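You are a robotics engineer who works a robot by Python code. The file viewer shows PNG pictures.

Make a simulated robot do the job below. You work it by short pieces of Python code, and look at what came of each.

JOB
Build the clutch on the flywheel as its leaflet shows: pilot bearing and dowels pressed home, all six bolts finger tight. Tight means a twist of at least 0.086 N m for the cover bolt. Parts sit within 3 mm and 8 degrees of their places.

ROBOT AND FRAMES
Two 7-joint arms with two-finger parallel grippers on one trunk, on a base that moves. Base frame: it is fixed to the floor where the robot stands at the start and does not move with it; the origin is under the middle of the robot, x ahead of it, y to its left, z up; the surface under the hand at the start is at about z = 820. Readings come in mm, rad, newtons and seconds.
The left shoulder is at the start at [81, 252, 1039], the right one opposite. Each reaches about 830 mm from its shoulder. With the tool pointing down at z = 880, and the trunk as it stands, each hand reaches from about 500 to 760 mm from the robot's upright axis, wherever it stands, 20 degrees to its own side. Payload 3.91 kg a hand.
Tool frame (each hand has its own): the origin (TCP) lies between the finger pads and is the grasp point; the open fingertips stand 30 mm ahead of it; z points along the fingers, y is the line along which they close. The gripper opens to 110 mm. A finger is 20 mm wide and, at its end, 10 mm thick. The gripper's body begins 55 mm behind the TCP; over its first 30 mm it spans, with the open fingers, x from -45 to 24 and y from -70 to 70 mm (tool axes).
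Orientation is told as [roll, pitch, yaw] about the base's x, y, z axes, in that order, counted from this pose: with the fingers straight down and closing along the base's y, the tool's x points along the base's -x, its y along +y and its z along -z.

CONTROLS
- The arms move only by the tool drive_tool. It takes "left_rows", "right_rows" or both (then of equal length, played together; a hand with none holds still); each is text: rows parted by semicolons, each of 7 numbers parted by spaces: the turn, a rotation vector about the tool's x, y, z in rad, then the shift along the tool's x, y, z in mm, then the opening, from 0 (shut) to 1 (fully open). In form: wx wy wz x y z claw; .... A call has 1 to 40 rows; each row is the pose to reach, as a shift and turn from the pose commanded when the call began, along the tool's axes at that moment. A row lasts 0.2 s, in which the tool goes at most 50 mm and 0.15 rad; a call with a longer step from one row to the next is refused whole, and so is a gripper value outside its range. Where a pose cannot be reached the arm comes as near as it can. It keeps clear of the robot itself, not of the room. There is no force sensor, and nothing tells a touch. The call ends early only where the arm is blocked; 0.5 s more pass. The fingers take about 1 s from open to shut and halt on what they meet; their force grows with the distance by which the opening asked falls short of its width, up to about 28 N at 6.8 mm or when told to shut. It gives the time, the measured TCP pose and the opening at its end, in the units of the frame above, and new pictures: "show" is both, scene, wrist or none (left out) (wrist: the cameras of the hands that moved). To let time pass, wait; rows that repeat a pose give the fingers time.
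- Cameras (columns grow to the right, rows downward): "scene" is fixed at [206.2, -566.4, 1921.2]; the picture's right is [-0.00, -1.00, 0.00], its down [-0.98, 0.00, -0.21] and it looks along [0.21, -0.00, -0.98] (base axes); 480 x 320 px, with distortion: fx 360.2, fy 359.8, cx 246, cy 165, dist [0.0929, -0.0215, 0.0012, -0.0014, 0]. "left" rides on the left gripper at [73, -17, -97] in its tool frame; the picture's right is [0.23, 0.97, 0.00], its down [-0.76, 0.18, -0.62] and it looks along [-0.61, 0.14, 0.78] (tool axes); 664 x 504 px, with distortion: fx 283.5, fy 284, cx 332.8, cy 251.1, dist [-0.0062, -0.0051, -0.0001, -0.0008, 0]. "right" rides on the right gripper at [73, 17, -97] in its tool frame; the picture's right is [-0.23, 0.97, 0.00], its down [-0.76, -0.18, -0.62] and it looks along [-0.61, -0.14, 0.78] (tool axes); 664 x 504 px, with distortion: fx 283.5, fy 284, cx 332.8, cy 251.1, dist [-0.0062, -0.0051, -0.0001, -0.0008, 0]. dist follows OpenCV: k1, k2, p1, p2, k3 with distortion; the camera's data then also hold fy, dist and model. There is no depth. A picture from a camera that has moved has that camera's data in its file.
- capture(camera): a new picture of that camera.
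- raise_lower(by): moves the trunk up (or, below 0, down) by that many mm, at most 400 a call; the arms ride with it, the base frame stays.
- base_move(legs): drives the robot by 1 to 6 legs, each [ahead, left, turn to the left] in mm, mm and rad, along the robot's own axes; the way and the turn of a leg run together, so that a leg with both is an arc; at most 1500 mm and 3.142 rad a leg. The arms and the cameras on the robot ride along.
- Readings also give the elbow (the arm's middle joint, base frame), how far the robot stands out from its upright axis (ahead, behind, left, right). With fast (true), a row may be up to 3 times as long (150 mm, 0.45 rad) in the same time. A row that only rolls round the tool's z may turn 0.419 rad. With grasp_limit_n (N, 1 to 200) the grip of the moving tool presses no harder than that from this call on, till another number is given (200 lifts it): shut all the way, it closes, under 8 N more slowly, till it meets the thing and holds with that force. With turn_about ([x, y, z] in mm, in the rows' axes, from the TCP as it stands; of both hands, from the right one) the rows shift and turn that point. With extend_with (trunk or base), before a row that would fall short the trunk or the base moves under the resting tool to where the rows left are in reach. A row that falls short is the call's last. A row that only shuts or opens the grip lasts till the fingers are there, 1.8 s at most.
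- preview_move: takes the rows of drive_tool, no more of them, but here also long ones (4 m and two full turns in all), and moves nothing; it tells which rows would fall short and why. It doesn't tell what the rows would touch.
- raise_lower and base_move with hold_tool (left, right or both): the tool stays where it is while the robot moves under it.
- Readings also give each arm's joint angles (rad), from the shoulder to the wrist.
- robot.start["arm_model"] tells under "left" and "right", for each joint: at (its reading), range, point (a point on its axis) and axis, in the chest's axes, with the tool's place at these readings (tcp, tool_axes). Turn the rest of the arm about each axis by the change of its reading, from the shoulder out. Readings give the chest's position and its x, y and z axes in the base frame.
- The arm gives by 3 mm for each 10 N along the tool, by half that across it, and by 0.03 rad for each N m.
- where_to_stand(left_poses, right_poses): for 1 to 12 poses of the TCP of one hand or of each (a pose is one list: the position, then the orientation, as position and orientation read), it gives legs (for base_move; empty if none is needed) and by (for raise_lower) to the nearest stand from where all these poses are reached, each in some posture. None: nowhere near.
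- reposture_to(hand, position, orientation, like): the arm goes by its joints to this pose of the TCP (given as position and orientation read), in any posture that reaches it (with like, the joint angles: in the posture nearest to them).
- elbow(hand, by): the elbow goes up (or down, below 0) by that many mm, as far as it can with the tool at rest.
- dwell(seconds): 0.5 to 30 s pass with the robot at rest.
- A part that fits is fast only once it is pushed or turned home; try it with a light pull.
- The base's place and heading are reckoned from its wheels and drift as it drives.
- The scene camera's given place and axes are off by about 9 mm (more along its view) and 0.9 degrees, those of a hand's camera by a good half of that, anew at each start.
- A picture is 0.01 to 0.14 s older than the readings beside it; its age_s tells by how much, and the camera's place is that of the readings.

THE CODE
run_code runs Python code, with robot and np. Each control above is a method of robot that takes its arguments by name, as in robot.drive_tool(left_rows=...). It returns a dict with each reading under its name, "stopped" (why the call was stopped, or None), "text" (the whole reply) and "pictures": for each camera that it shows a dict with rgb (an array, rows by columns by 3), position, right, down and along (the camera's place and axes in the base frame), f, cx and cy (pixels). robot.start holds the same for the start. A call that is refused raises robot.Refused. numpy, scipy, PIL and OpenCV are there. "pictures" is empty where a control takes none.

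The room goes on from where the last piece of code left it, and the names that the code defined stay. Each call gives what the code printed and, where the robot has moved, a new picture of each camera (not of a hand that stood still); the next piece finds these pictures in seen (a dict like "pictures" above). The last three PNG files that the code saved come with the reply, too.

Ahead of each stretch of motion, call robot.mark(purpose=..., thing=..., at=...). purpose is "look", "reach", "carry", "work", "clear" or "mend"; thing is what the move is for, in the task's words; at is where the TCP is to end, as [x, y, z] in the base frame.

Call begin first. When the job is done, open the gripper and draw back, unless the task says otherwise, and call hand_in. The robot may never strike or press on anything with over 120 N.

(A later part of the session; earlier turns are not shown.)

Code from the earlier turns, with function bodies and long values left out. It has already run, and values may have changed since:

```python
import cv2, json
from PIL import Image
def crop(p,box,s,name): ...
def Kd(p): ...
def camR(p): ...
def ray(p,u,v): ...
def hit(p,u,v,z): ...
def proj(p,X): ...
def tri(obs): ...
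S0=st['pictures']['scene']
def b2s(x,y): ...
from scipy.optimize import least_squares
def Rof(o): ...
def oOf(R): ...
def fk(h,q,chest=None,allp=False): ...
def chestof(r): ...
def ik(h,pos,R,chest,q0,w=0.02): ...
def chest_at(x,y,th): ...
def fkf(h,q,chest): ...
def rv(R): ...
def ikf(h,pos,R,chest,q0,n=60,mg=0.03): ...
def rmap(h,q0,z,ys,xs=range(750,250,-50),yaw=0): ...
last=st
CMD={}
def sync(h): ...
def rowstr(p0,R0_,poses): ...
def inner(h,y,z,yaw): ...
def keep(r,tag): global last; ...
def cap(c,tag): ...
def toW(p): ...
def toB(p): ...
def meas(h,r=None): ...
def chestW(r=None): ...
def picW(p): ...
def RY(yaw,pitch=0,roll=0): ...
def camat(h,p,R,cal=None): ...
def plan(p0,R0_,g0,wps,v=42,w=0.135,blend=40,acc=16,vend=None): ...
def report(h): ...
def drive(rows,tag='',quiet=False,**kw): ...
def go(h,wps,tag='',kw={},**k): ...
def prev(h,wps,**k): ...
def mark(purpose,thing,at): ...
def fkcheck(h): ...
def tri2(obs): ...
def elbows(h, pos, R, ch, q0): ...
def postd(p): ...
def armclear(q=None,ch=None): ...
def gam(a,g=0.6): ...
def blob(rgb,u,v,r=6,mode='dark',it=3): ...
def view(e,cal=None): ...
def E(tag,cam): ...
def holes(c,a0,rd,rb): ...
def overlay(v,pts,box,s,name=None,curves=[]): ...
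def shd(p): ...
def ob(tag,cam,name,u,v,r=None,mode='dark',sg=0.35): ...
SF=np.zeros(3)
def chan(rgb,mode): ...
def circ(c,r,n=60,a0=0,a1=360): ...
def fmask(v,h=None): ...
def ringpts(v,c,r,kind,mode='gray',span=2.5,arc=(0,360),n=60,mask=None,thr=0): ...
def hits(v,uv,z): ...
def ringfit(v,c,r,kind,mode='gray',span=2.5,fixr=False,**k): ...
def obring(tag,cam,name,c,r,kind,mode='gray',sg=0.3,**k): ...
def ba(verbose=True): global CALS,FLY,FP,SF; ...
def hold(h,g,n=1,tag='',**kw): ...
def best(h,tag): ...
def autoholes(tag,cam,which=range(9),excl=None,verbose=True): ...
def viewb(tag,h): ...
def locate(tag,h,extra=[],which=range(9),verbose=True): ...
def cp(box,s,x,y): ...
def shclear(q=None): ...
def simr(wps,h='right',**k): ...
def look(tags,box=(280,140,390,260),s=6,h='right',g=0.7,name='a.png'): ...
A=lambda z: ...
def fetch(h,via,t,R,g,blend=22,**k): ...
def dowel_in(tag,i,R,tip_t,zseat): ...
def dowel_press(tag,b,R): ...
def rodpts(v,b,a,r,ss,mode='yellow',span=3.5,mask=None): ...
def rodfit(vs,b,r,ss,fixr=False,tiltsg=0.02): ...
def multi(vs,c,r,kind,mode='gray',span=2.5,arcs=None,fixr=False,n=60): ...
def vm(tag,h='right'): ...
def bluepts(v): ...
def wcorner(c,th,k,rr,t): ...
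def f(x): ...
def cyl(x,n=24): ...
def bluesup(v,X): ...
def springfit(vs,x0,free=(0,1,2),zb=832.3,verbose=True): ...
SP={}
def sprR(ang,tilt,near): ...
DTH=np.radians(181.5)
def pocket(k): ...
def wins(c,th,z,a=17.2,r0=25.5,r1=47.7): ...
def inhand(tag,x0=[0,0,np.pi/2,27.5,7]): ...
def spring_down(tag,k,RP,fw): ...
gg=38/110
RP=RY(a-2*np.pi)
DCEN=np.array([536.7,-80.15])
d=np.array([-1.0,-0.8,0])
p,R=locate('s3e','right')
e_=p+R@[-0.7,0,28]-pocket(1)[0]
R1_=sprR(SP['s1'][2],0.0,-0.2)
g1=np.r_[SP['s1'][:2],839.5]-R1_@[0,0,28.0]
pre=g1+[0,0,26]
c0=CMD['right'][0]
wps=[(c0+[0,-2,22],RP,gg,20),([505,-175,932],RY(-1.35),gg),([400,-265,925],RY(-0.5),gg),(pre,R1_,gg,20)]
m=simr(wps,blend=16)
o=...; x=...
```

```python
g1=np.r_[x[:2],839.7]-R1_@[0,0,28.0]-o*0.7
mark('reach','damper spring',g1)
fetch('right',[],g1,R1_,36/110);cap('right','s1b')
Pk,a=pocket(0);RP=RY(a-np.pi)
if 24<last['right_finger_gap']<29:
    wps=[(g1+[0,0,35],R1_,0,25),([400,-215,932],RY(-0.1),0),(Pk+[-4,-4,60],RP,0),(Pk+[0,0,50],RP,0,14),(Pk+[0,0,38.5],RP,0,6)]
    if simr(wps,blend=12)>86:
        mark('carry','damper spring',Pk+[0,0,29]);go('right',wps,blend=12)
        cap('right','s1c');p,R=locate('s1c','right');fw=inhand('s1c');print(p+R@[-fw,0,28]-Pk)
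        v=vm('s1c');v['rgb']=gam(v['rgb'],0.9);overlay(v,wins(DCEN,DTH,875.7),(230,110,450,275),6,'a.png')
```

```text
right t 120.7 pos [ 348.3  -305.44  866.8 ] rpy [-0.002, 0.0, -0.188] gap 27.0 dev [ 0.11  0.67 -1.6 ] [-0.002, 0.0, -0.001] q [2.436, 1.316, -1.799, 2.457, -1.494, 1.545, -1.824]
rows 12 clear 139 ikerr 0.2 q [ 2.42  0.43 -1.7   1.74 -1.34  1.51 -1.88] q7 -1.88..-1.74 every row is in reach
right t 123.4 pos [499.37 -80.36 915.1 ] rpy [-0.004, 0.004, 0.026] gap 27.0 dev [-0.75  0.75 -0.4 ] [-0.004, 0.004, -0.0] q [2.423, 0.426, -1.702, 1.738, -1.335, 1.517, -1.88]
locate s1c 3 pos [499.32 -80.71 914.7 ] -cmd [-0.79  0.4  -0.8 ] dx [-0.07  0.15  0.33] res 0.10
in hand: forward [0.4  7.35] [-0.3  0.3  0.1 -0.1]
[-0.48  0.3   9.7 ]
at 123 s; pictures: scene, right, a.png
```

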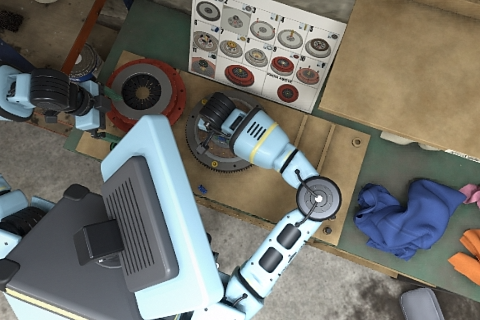

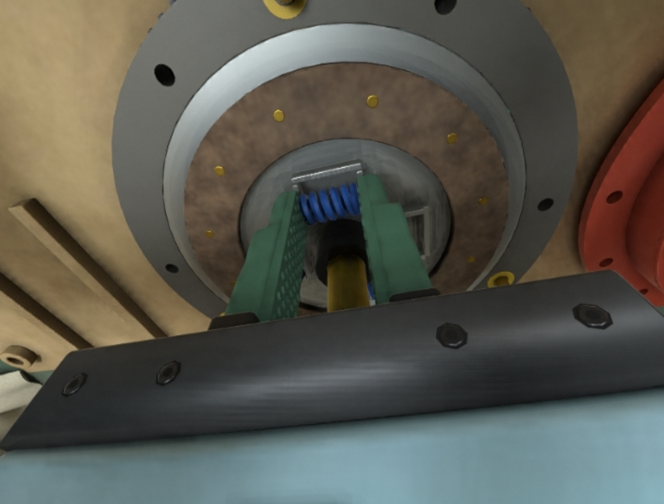

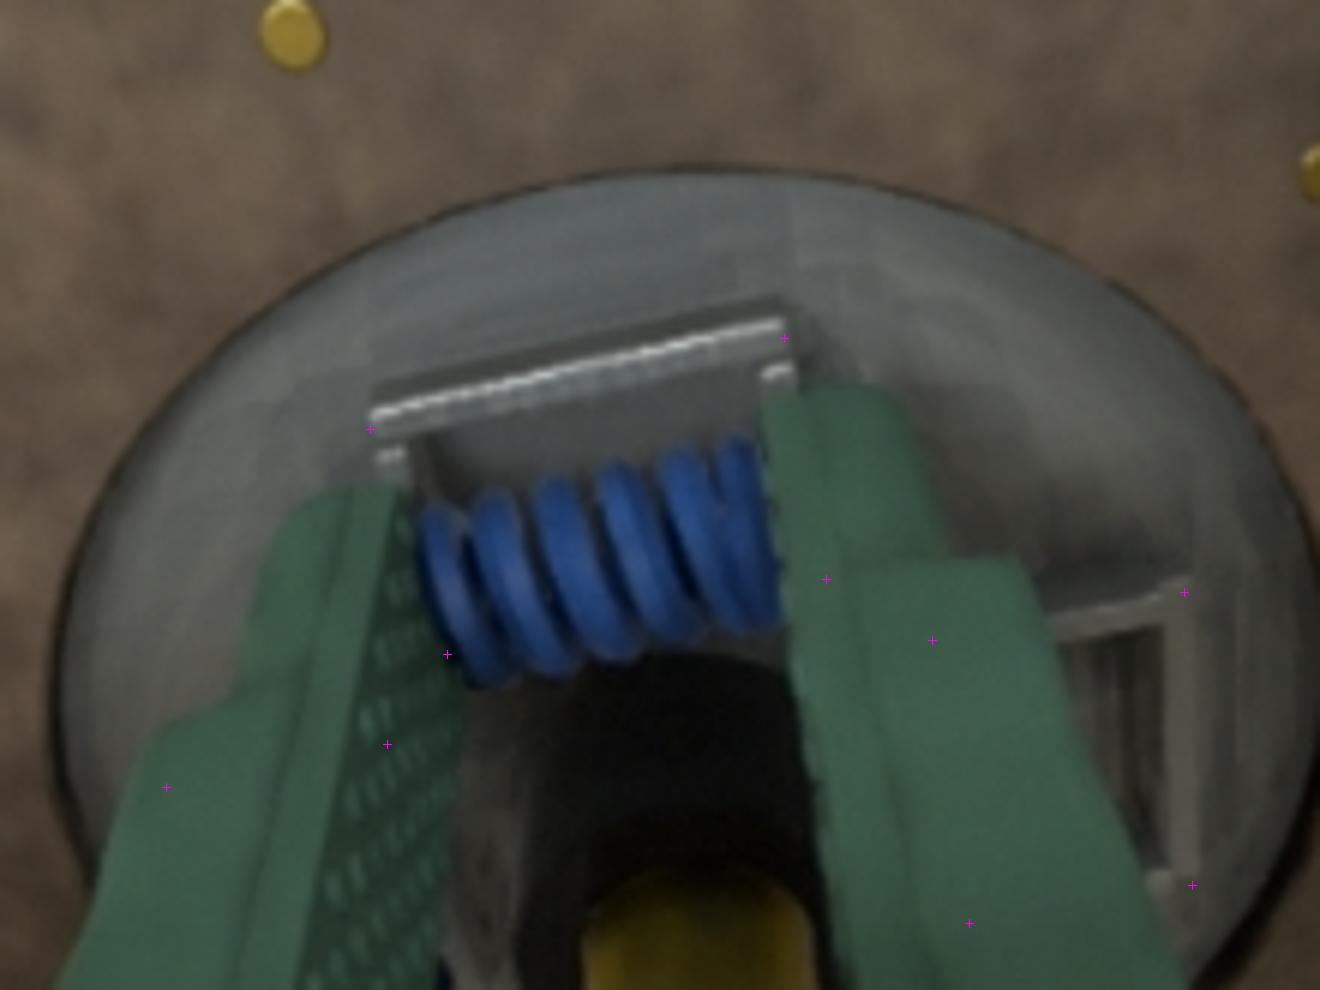

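```python
oo=[('s4c',(270,135),9,[(2,1,1,190,330),(2,1,-1,797,187),(1,1,1,1386,570)]),('s1c',(230,110),6,[(0,1,1,371,412),(0,1,-1,783,321),(3,1,1,1186,577)]),('s3c',(230,70),6,[(1,0,1,795,520),(2,1,-1,1175,325),(0,0,-1,88,68)])]
def f(x):
    return np.concatenate([proj(viewb(t,'right'),wcorner(x[:3],x[3],k,x[4+o_],s_*x[6]))[0]-cp(bx,sc,u,w) for t,bx,sc,l in oo for k,o_,s_,u,w in l])
s=least_squares(f,[536.5,-80.5,875,DTH,25.5,47.7,17.2]);print(s.x,np.degrees(s.x[3]),np.abs(s.fun).max())
DCEN=s.x[:2];DTH=s.x[3];WZ=s.x[2];WR=(s.x[4]+s.x[5])/2
def pocket(k): 
    a=DTH+k*np.pi/2;return np.r_[DCEN+WR*np.array([np.cos(a),np.sin(a)]),877.0],a
def spring_down(tag,k,RP,fw):
    p,R=best('right',tag);Pk,a=pocket(k);d=Pk-(p+R@[-fw,0,28]);print('correct',d);d[:2]*=0.75
    b=CMD['right'][0]+d;mark('carry','damper spring',b)
    drive({'right':[(b+[0,0,z],RP,0) for z in(8.5,6.5,4,2.2)]})
    cap('right',tag+'1');p,R=locate(tag+'1','right');e_=p+R@[-fw,0,28]-Pk;print('spring now',e_)
    if np.hypot(*e_[:2])<1.5 and e_[2]<3.6:
        mark('clear','damper spring',CMD['right'][0]);hold('right',36/110,quiet=True);cap('right',tag+'2');look([tag+'1',tag+'2'],(250,130,420,270),5);return True
    look([tag,tag+'1'],(250,130,420,270),5);return False
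spring_down('s1c',0,RP,0.5)
```

```text
[536.4  -80.18 874.45   3.17  25.55  48.23  17.3 ] 181.53124660973074 0.941872771433566
correct [-0.21 -0.36 -9.7 ]
right t 124.8 pos [499.82 -81.57 906.9 ] rpy [-0.004, 0.004, 0.026] gap 27.0 dev [-0.14 -0.19 -1.1 ] [-0.004, 0.004, -0.0] q [2.41, 0.426, -1.709, 1.738, -1.349, 1.506, -1.881]
locate s1c1 3 pos [500.6  -81.05 907.48] -cmd [ 0.65  0.33 -0.52] dx [ 0.47 -0.13  0.32] res 0.09
spring now [1.48 0.03 2.48]
at 125 s; pictures: scene, right, a.png
```

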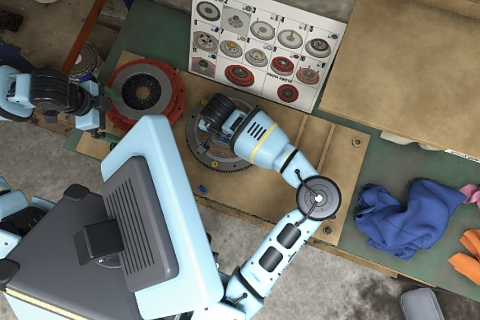

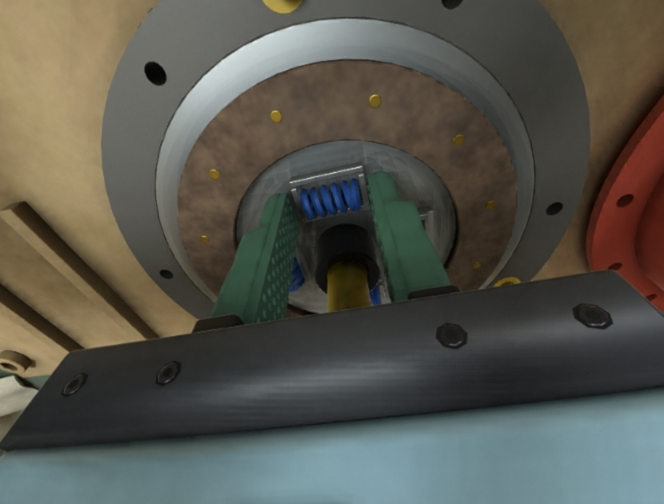

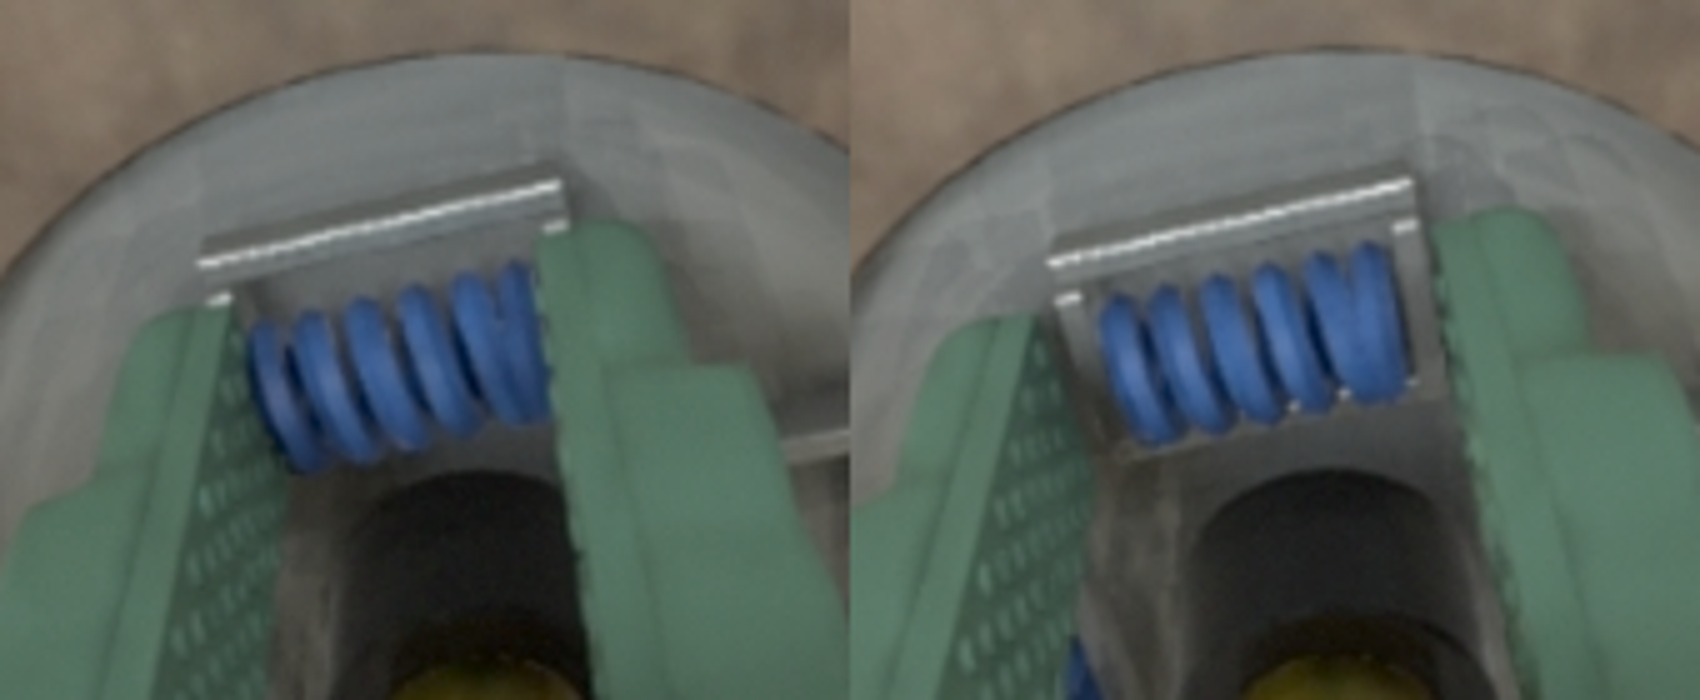

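```python
SP['s2']=springfit([viewb('b1','right'),viewb('b1','left')],[*SP['s2'][:3],27,7])
R2_=sprR(SP['s2'][2],0.0,-0.4);g2=np.r_[SP['s2'][:2],839.5]-R2_@[0,0,28.0];pre=g2+[0,0,26]
c0=CMD['right'][0]
wps=[(c0+[-2,0,24],RP,gg,20),([385,-76,930],RY(-0.3),gg),(pre+[0,0,12],R2_,gg),(pre,R2_,gg,16)]
m=simr(wps,blend=14)
if m>86:
    mark('reach','damper spring',pre);go('right',wps,blend=14);cap('right','s2a')
    x=springfit([viewb('s2a','right')],[*SP['s2'][:3],27,7]);v=viewb('s2a','right');overlay(v,[],(250,100,420,240),5,'b.png',[cyl(x)])
    o=best('right','s2a')[0]-CMD['right'][0];print(o)
```

```text
spring [339.49 -72.39   1.13  27.     7.   839.3 ] deg 64.7 res 0.80
rows 8 clear 140 ikerr 0.2 q [ 2.5   0.45 -1.73  2.29 -1.34  1.37 -0.91] q7 -1.88..-0.91 every row is in reach
right t 127.4 pos [339.02 -72.81 893.9 ] rpy [-0.001, -0.005, -0.44] gap 37.7 dev [-0.47 -0.43  0.4 ] [-0.003, -0.004, 0.001] q [2.489, 0.445, -1.726, 2.29, -1.351, 1.372, -0.904]
spring [349.39 -73.19  -0.19  27.     7.   839.3 ] deg -11.0 res 20.82
[ 0.01 -1.18 -0.51]
at 127 s; pictures: scene, right, b.png
```

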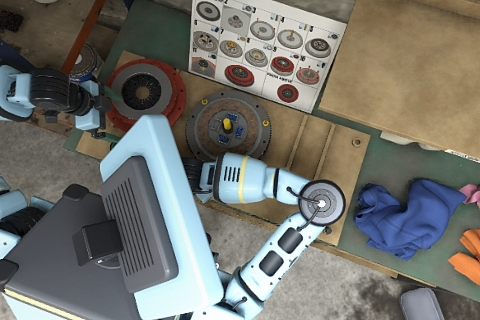

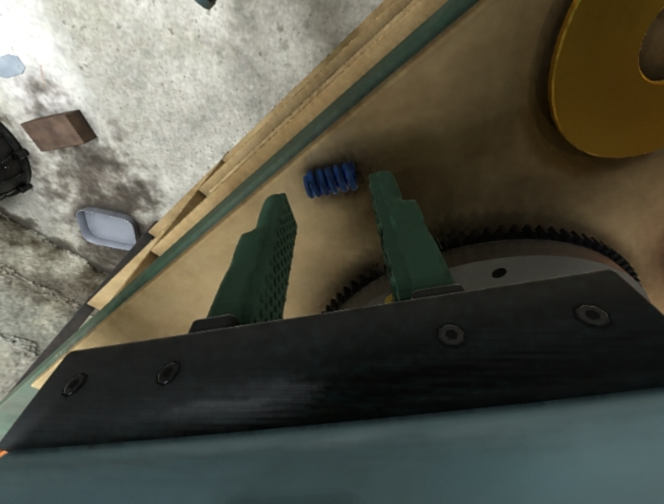

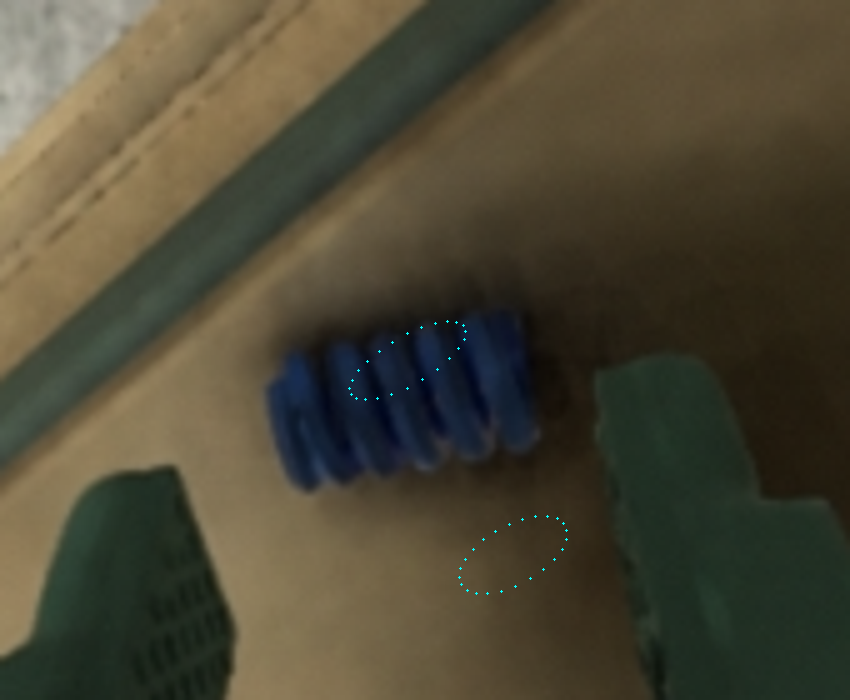

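```python
g2=CMD['right'][0]+[0.4,-0.1,-25.6]
mark('reach','damper spring',g2)
fetch('right',[],g2,R2_,36/110);cap('right','s2b')
Pk,a=pocket(3);RP=RY(a-3*np.pi);print(oOf(RP))
if 24<last['right_finger_gap']<29:
    wps=[(g2+[2,0,45],R2_,0,25),([400,-40,938],RY(-0.9),0),(Pk+[-25,10,60],RY(-1.45),0),(Pk+[0,0,52],RP,0,14),(Pk+[0,0,38.5],RP,0,6)]
    if simr(wps,blend=12)>86:
        mark('carry','damper spring',Pk+[0,0,29]);go('right',wps,blend=12)
        cap('right','s2c');p,R=locate('s2c','right');print(p+R@[-.5,0,28]-Pk)
        v=vm('s2c');v['rgb']=gam(v['rgb'],0.9);overlay(v,wins(DCEN,DTH,WZ,17.3,25.55,48.2),(230,110,450,275),6,'a.png')
```

```text
right t 128.9 pos [340.03 -71.8  867.1 ] rpy [-0.003, -0.004, -0.439] gap 27.0 dev [ 0.14  0.69 -0.8 ] [-0.004, -0.002, 0.002] q [2.457, 0.435, -1.784, 2.293, -1.419, 1.335, -0.892]
[ 0.    0.   -1.54]
rows 15 clear 142 ikerr 0.2 q [ 2.5   0.26 -1.85  1.52 -1.22  1.42 -0.42] q7 -0.93..-0.42 every row is in reach
right t 132.3 pos [536.53 -43.23 915.3 ] rpy [-0.004, 0.002, -1.539] gap 27.0 dev [ 1.12  0.08 -0.2 ] [0.002, 0.004, 0.005] q [2.503, 0.264, -1.841, 1.517, -1.222, 1.421, -0.422]
locate s2c 2 pos [535.08 -43.39 915.16] -cmd [-0.33 -0.08 -0.34] dx [-0.49 -0.11  0.16] res 0.02
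[-0.43 -0.55 10.16]
at 132 s; pictures: scene, right, a.png
```

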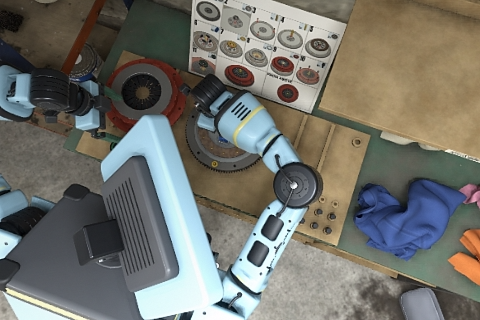

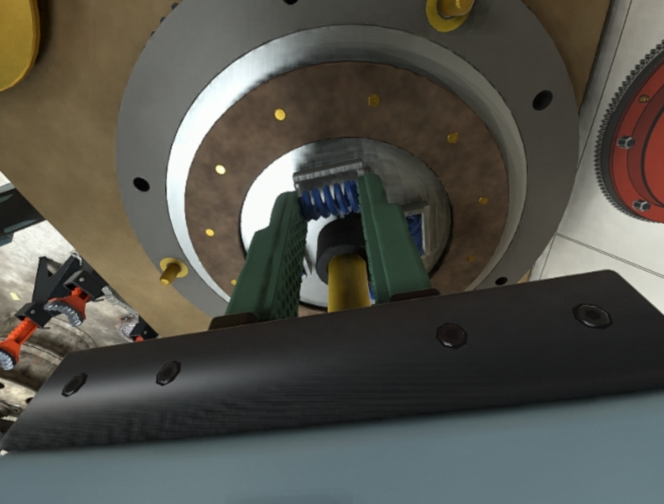

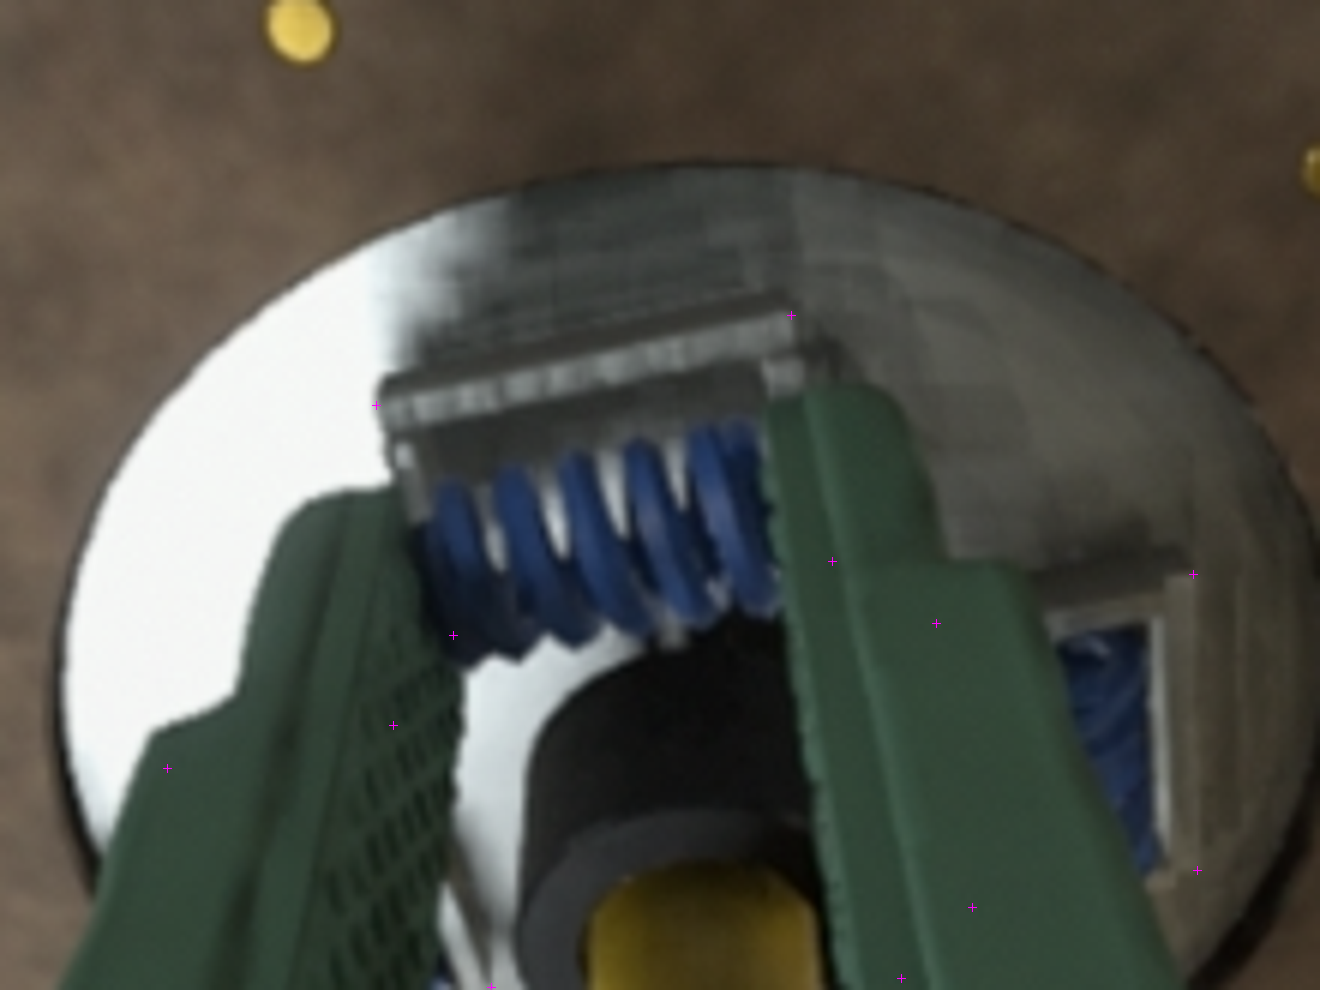

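```python
spring_down('s2c',3,RP,-0.5)
```

```text
correct [  0.47  -0.45 -10.16]
right t 133.4 pos [534.87 -43.63 906.9 ] rpy [-0.002, 0.004, -1.538] gap 27.0 dev [-0.89  0.02 -0.64] [0.004, 0.002, 0.006] q [2.491, 0.264, -1.848, 1.524, -1.234, 1.407, -0.417]
locate s2c1 2 pos [534.62 -43.46 906.94] -cmd [-1.14  0.19 -0.6 ] dx [ 0.43  0.08 -0.27] res 0.02
spring now [-0.88  0.45  1.94]
at 134 s; pictures: scene, right, a.png
```

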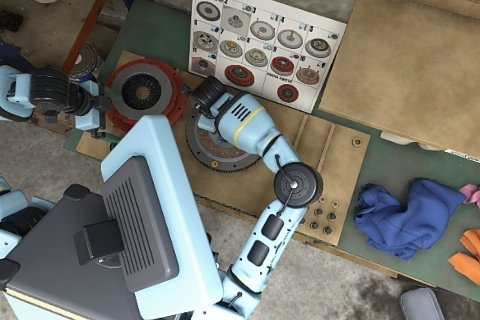

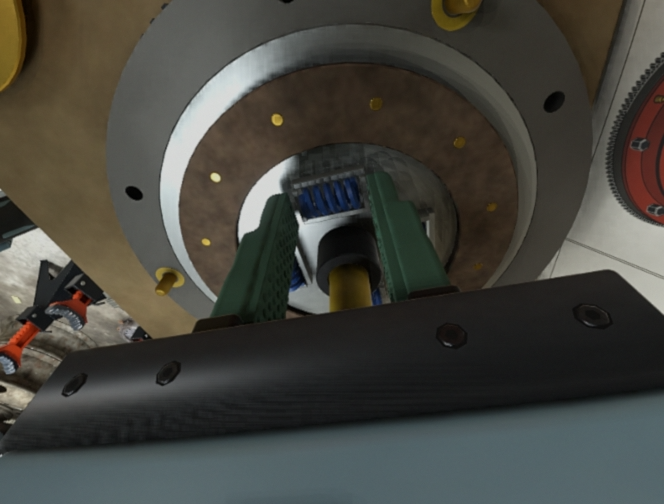

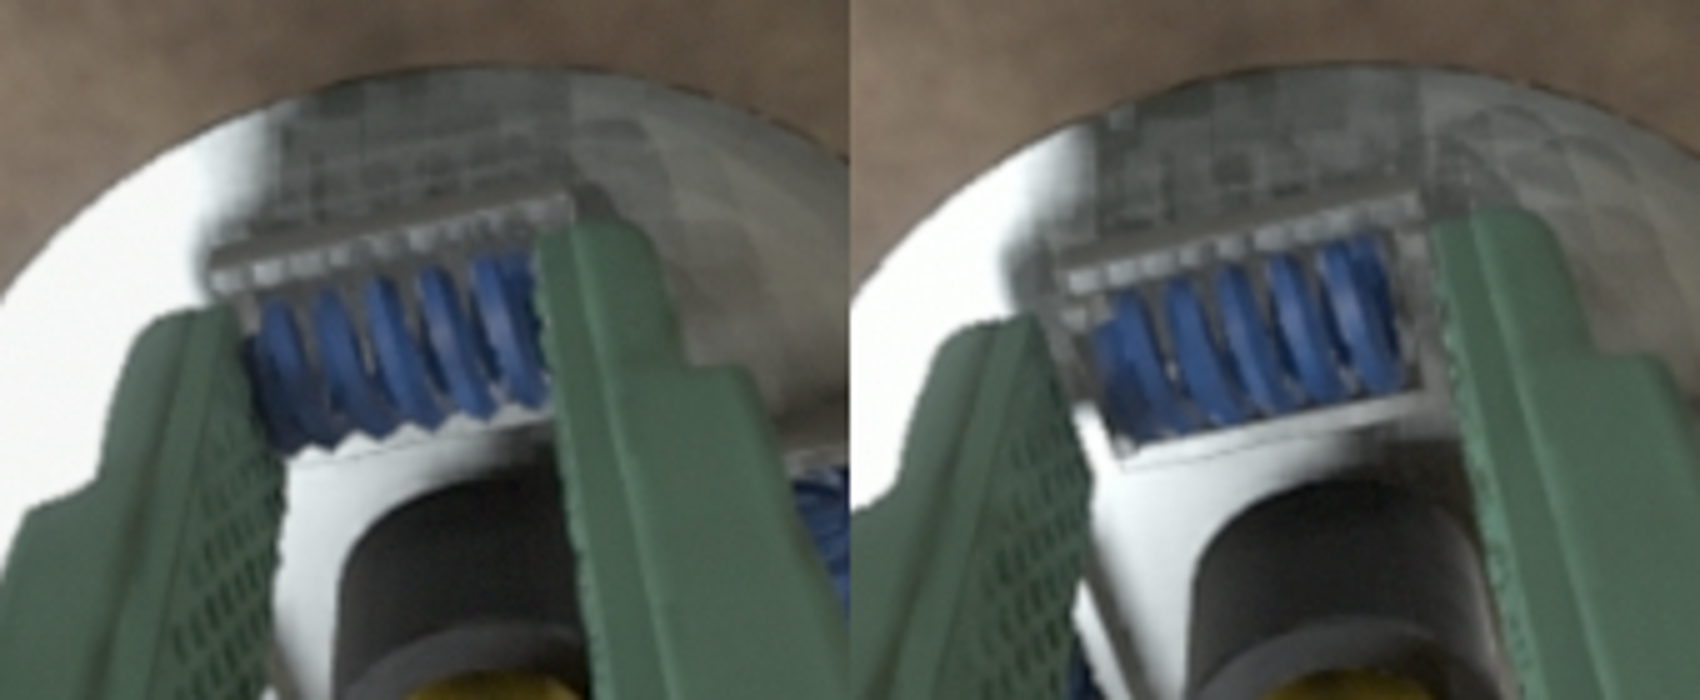

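```python
vb1=vm('b1','left');vp2=vm('park2','left');vlf=vm('leaf','left');vpk=vm('park','left')
vsr=viewb('s','right');vsl=viewb('s','left')
def fixstart(v):
    Z=cv2.Rodrigues(np.array([0,0,SF[2]]))[0];q=dict(v);q['position']=Z.T@(v['position']-[SF[0],SF[1],0])
    for k in('right','down','along'):q[k]=Z.T@v[k]
    return q
vsr=fixstart(vsr);vsl=fixstart(vsl);vsr['mask']=fmask(vsr,'right');vsl['mask']=fmask(vsl,'left')
vS0=view(E('blk','scene'));vS0['rgb']=S0['rgb'];vS0['mask']=None
print('gold outer');xg=multi([vb1,vp2,vsl,vsr],[373,88,836],52,'down','yellow',span=7)
print('gold inner');xgi=multi([vb1,vp2,vsl,vsr],xg[:3],18,'up','yellow',span=4)
vd=vm('d1c')
print('press outer');xp=multi([vb1,vp2,vsl,vsr,vd],[548,208,895],88,'up','r',span=10)
print('press inner');xpi=multi([vb1,vp2,vsl,vsr,vd],xp[:3],57,'up','gray',span=6)
print('release green');xr=multi([vb1,vp2,vsl],[368,217,845],20,'ridge','green',span=6) if 0 else None
ims=[]
for v,bx in((vp2,(160,0,664,260)),):
    v=dict(v);v['rgb']=gam(v['rgb'],.7);overlay(v,[],bx,3.5,'a.png',[circ(xg[:3],xg[3]),circ(xgi[:3],xgi[3],24),circ(xp[:3],xp[3]),circ(xpi[:3],xpi[3])])
v=dict(vd);v['rgb']=gam(v['rgb'],.7);overlay(v,[],(400,0,664,250),4.5,'b.png',[circ(xp[:3],xp[3],120),circ(xpi[:3],xpi[3],120)])
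crop(gam(E('s2a','right')['p']['rgb'],.6),(520,0,664,180),5,'c.png')
```

```text
gold outer
multi [376.4   82.35 843.83  51.96] [60, 60, 60, 60] res 0.23
gold inner
multi [376.37  82.34 843.4   17.08] [60, 60, 60, 60] res 0.21
press outer
multi [547.94 204.31 887.99  91.24] [31, 43, 22, 17, 17] res 0.53
press inner
multi [548.31 204.07 888.75  60.02] [35, 55, 16, 24, 12] res 0.30
release green
at 134 s; pictures: a.png, b.png, c.png
```

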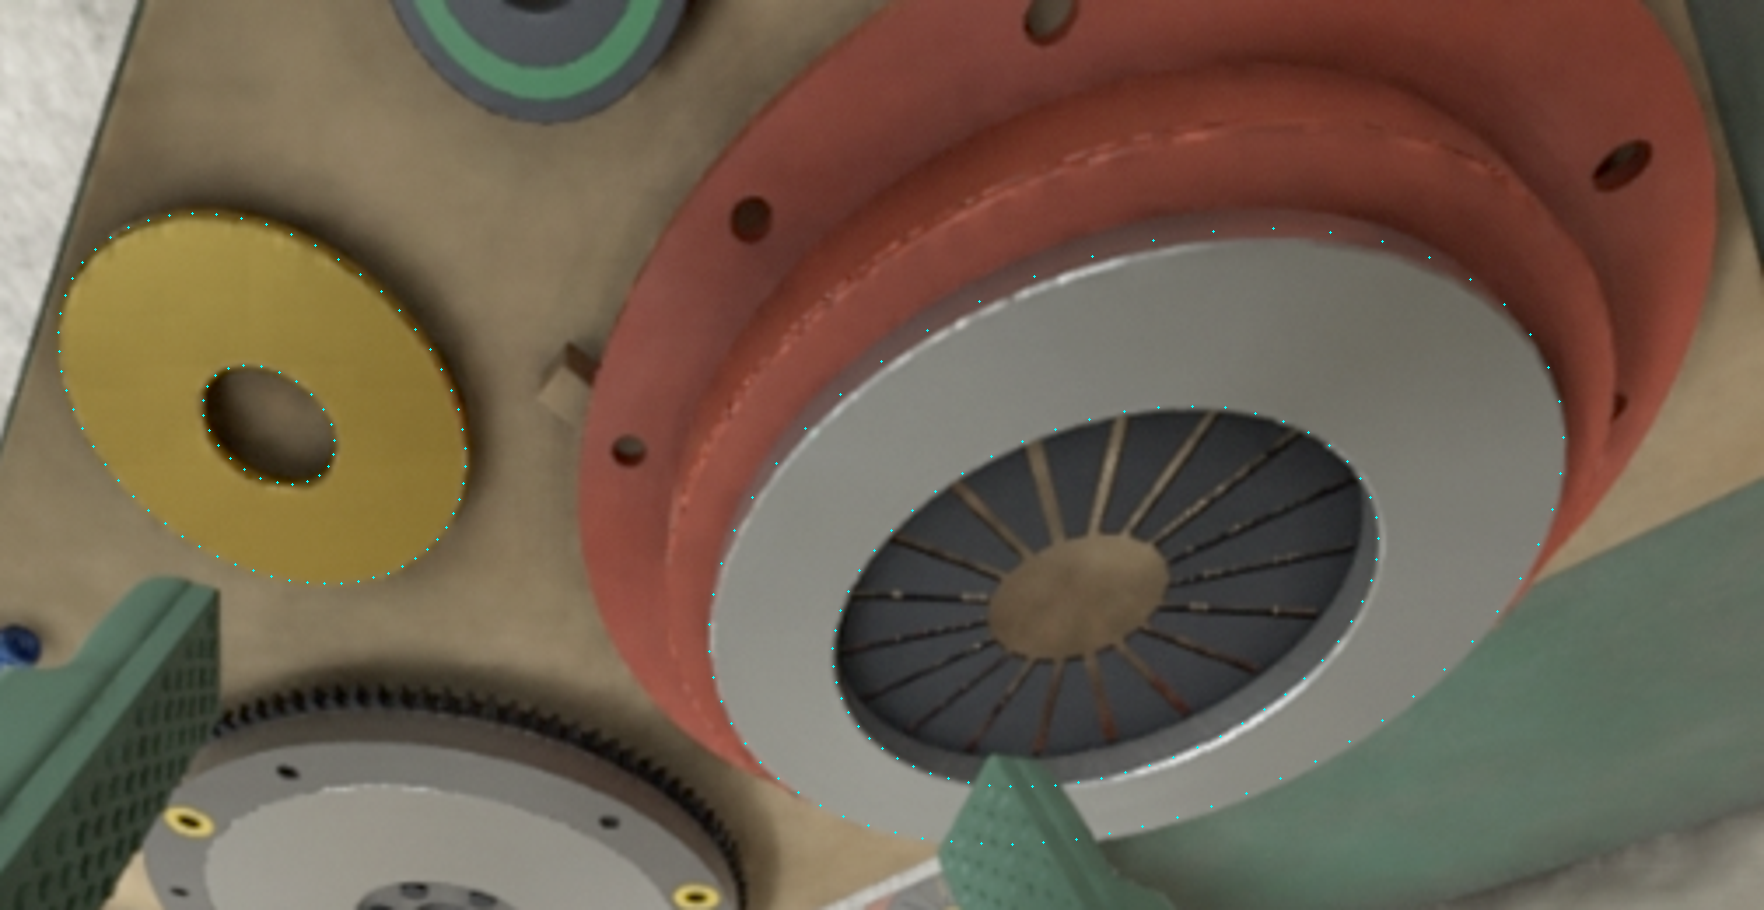

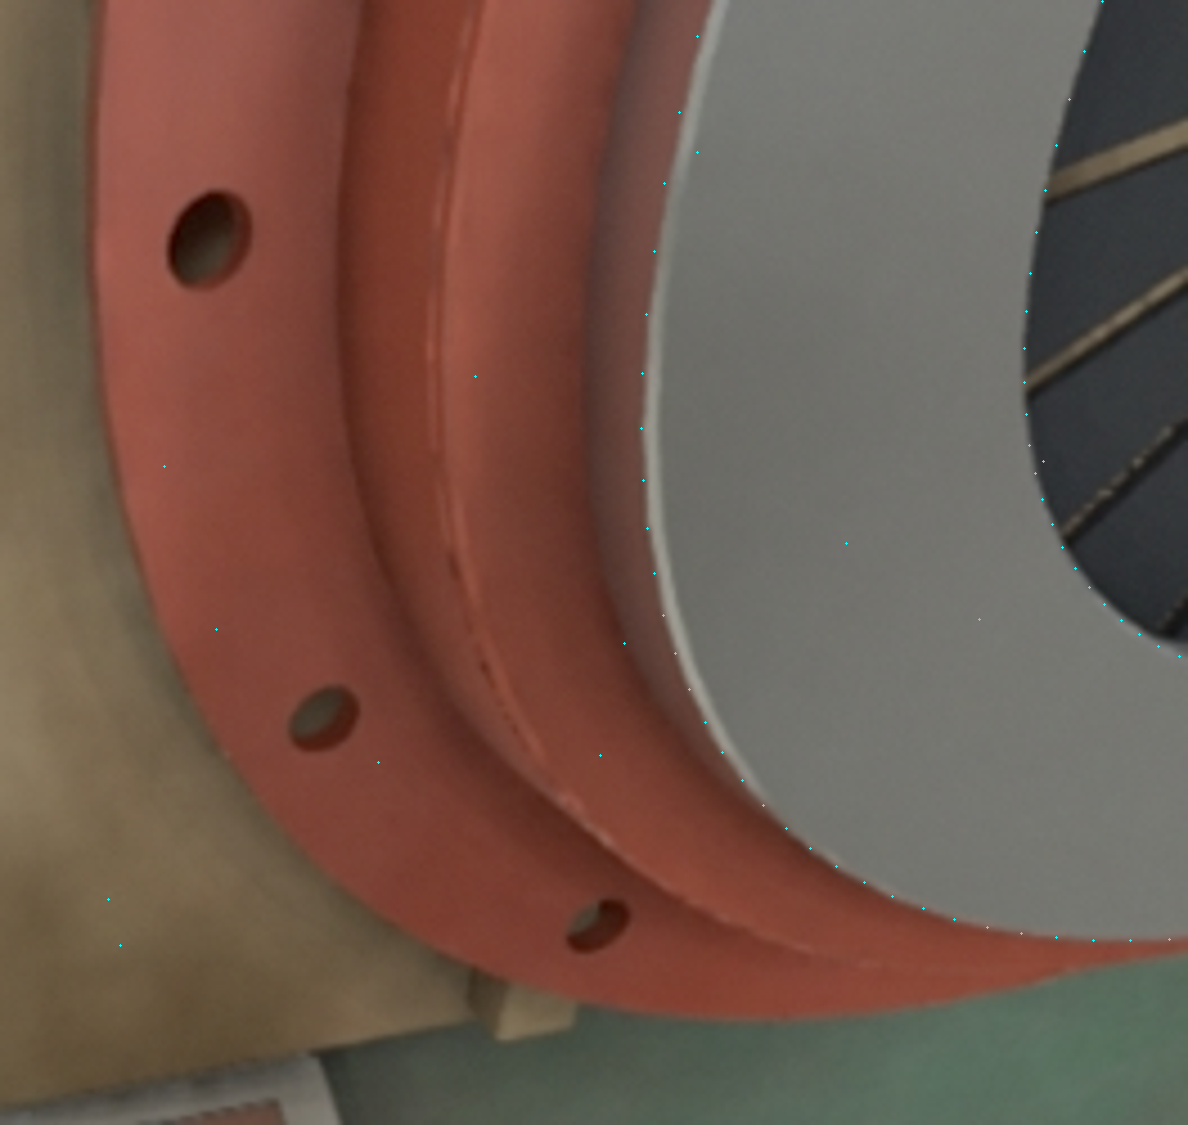

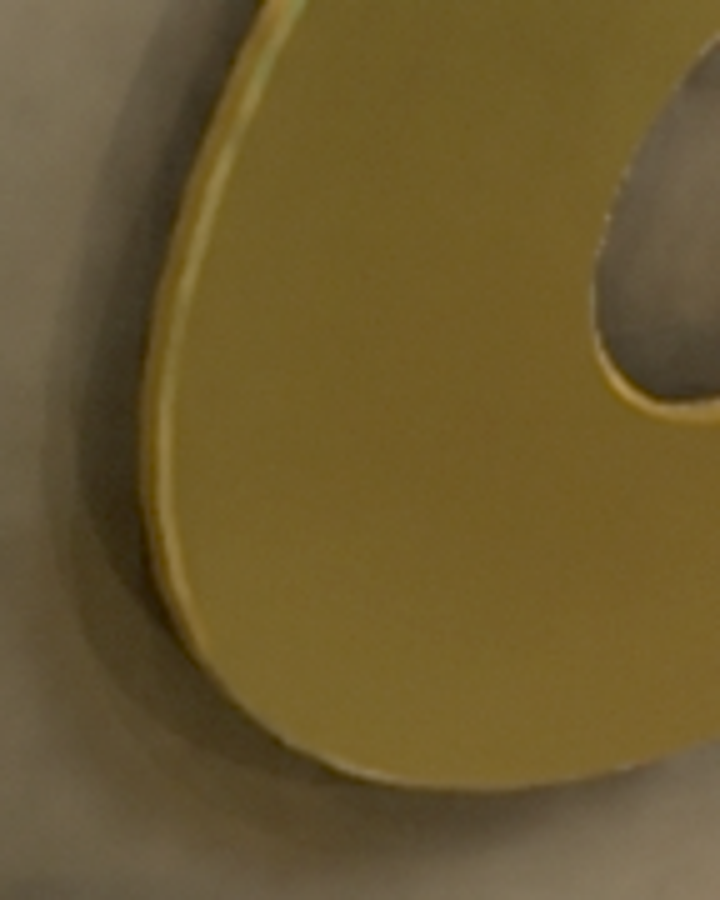

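```python
ims=[]
for v in(vp2,vsl,vb1,viewb('d0c','right'),viewb('s2a','right'),viewb('d0h','right')):
    u=proj(v,circ([376.4,82.35,838],60));x0,y0=np.maximum(u.min(0),0).astype(int);x1,y1=np.minimum(u.max(0),[664,504]).astype(int);sz=max(x1-x0,y1-y0);x0=min(x0,664-sz)
    ims.append(cv2.resize(gam(v['rgb'][y0:y0+sz,x0:x0+sz],0.5),(620,620),interpolation=cv2.INTER_CUBIC))
Image.fromarray(np.vstack([np.hstack(ims[:3]),np.hstack(ims[3:])])).save('a.png')
v=viewb('t7','right');a=[cv2.resize(E(t,'right')['p']['rgb'][y0:y0+80,x0:x0+100][::-1,::-1],None,fx=8,fy=8,interpolation=cv2.INTER_CUBIC) for t,x0,y0 in(('t7',440,200),('c4',445,195))]
Image.fromarray(np.hstack(a)).save('b.png')
```

```text
at 134 s; pictures: a.png, b.png
```

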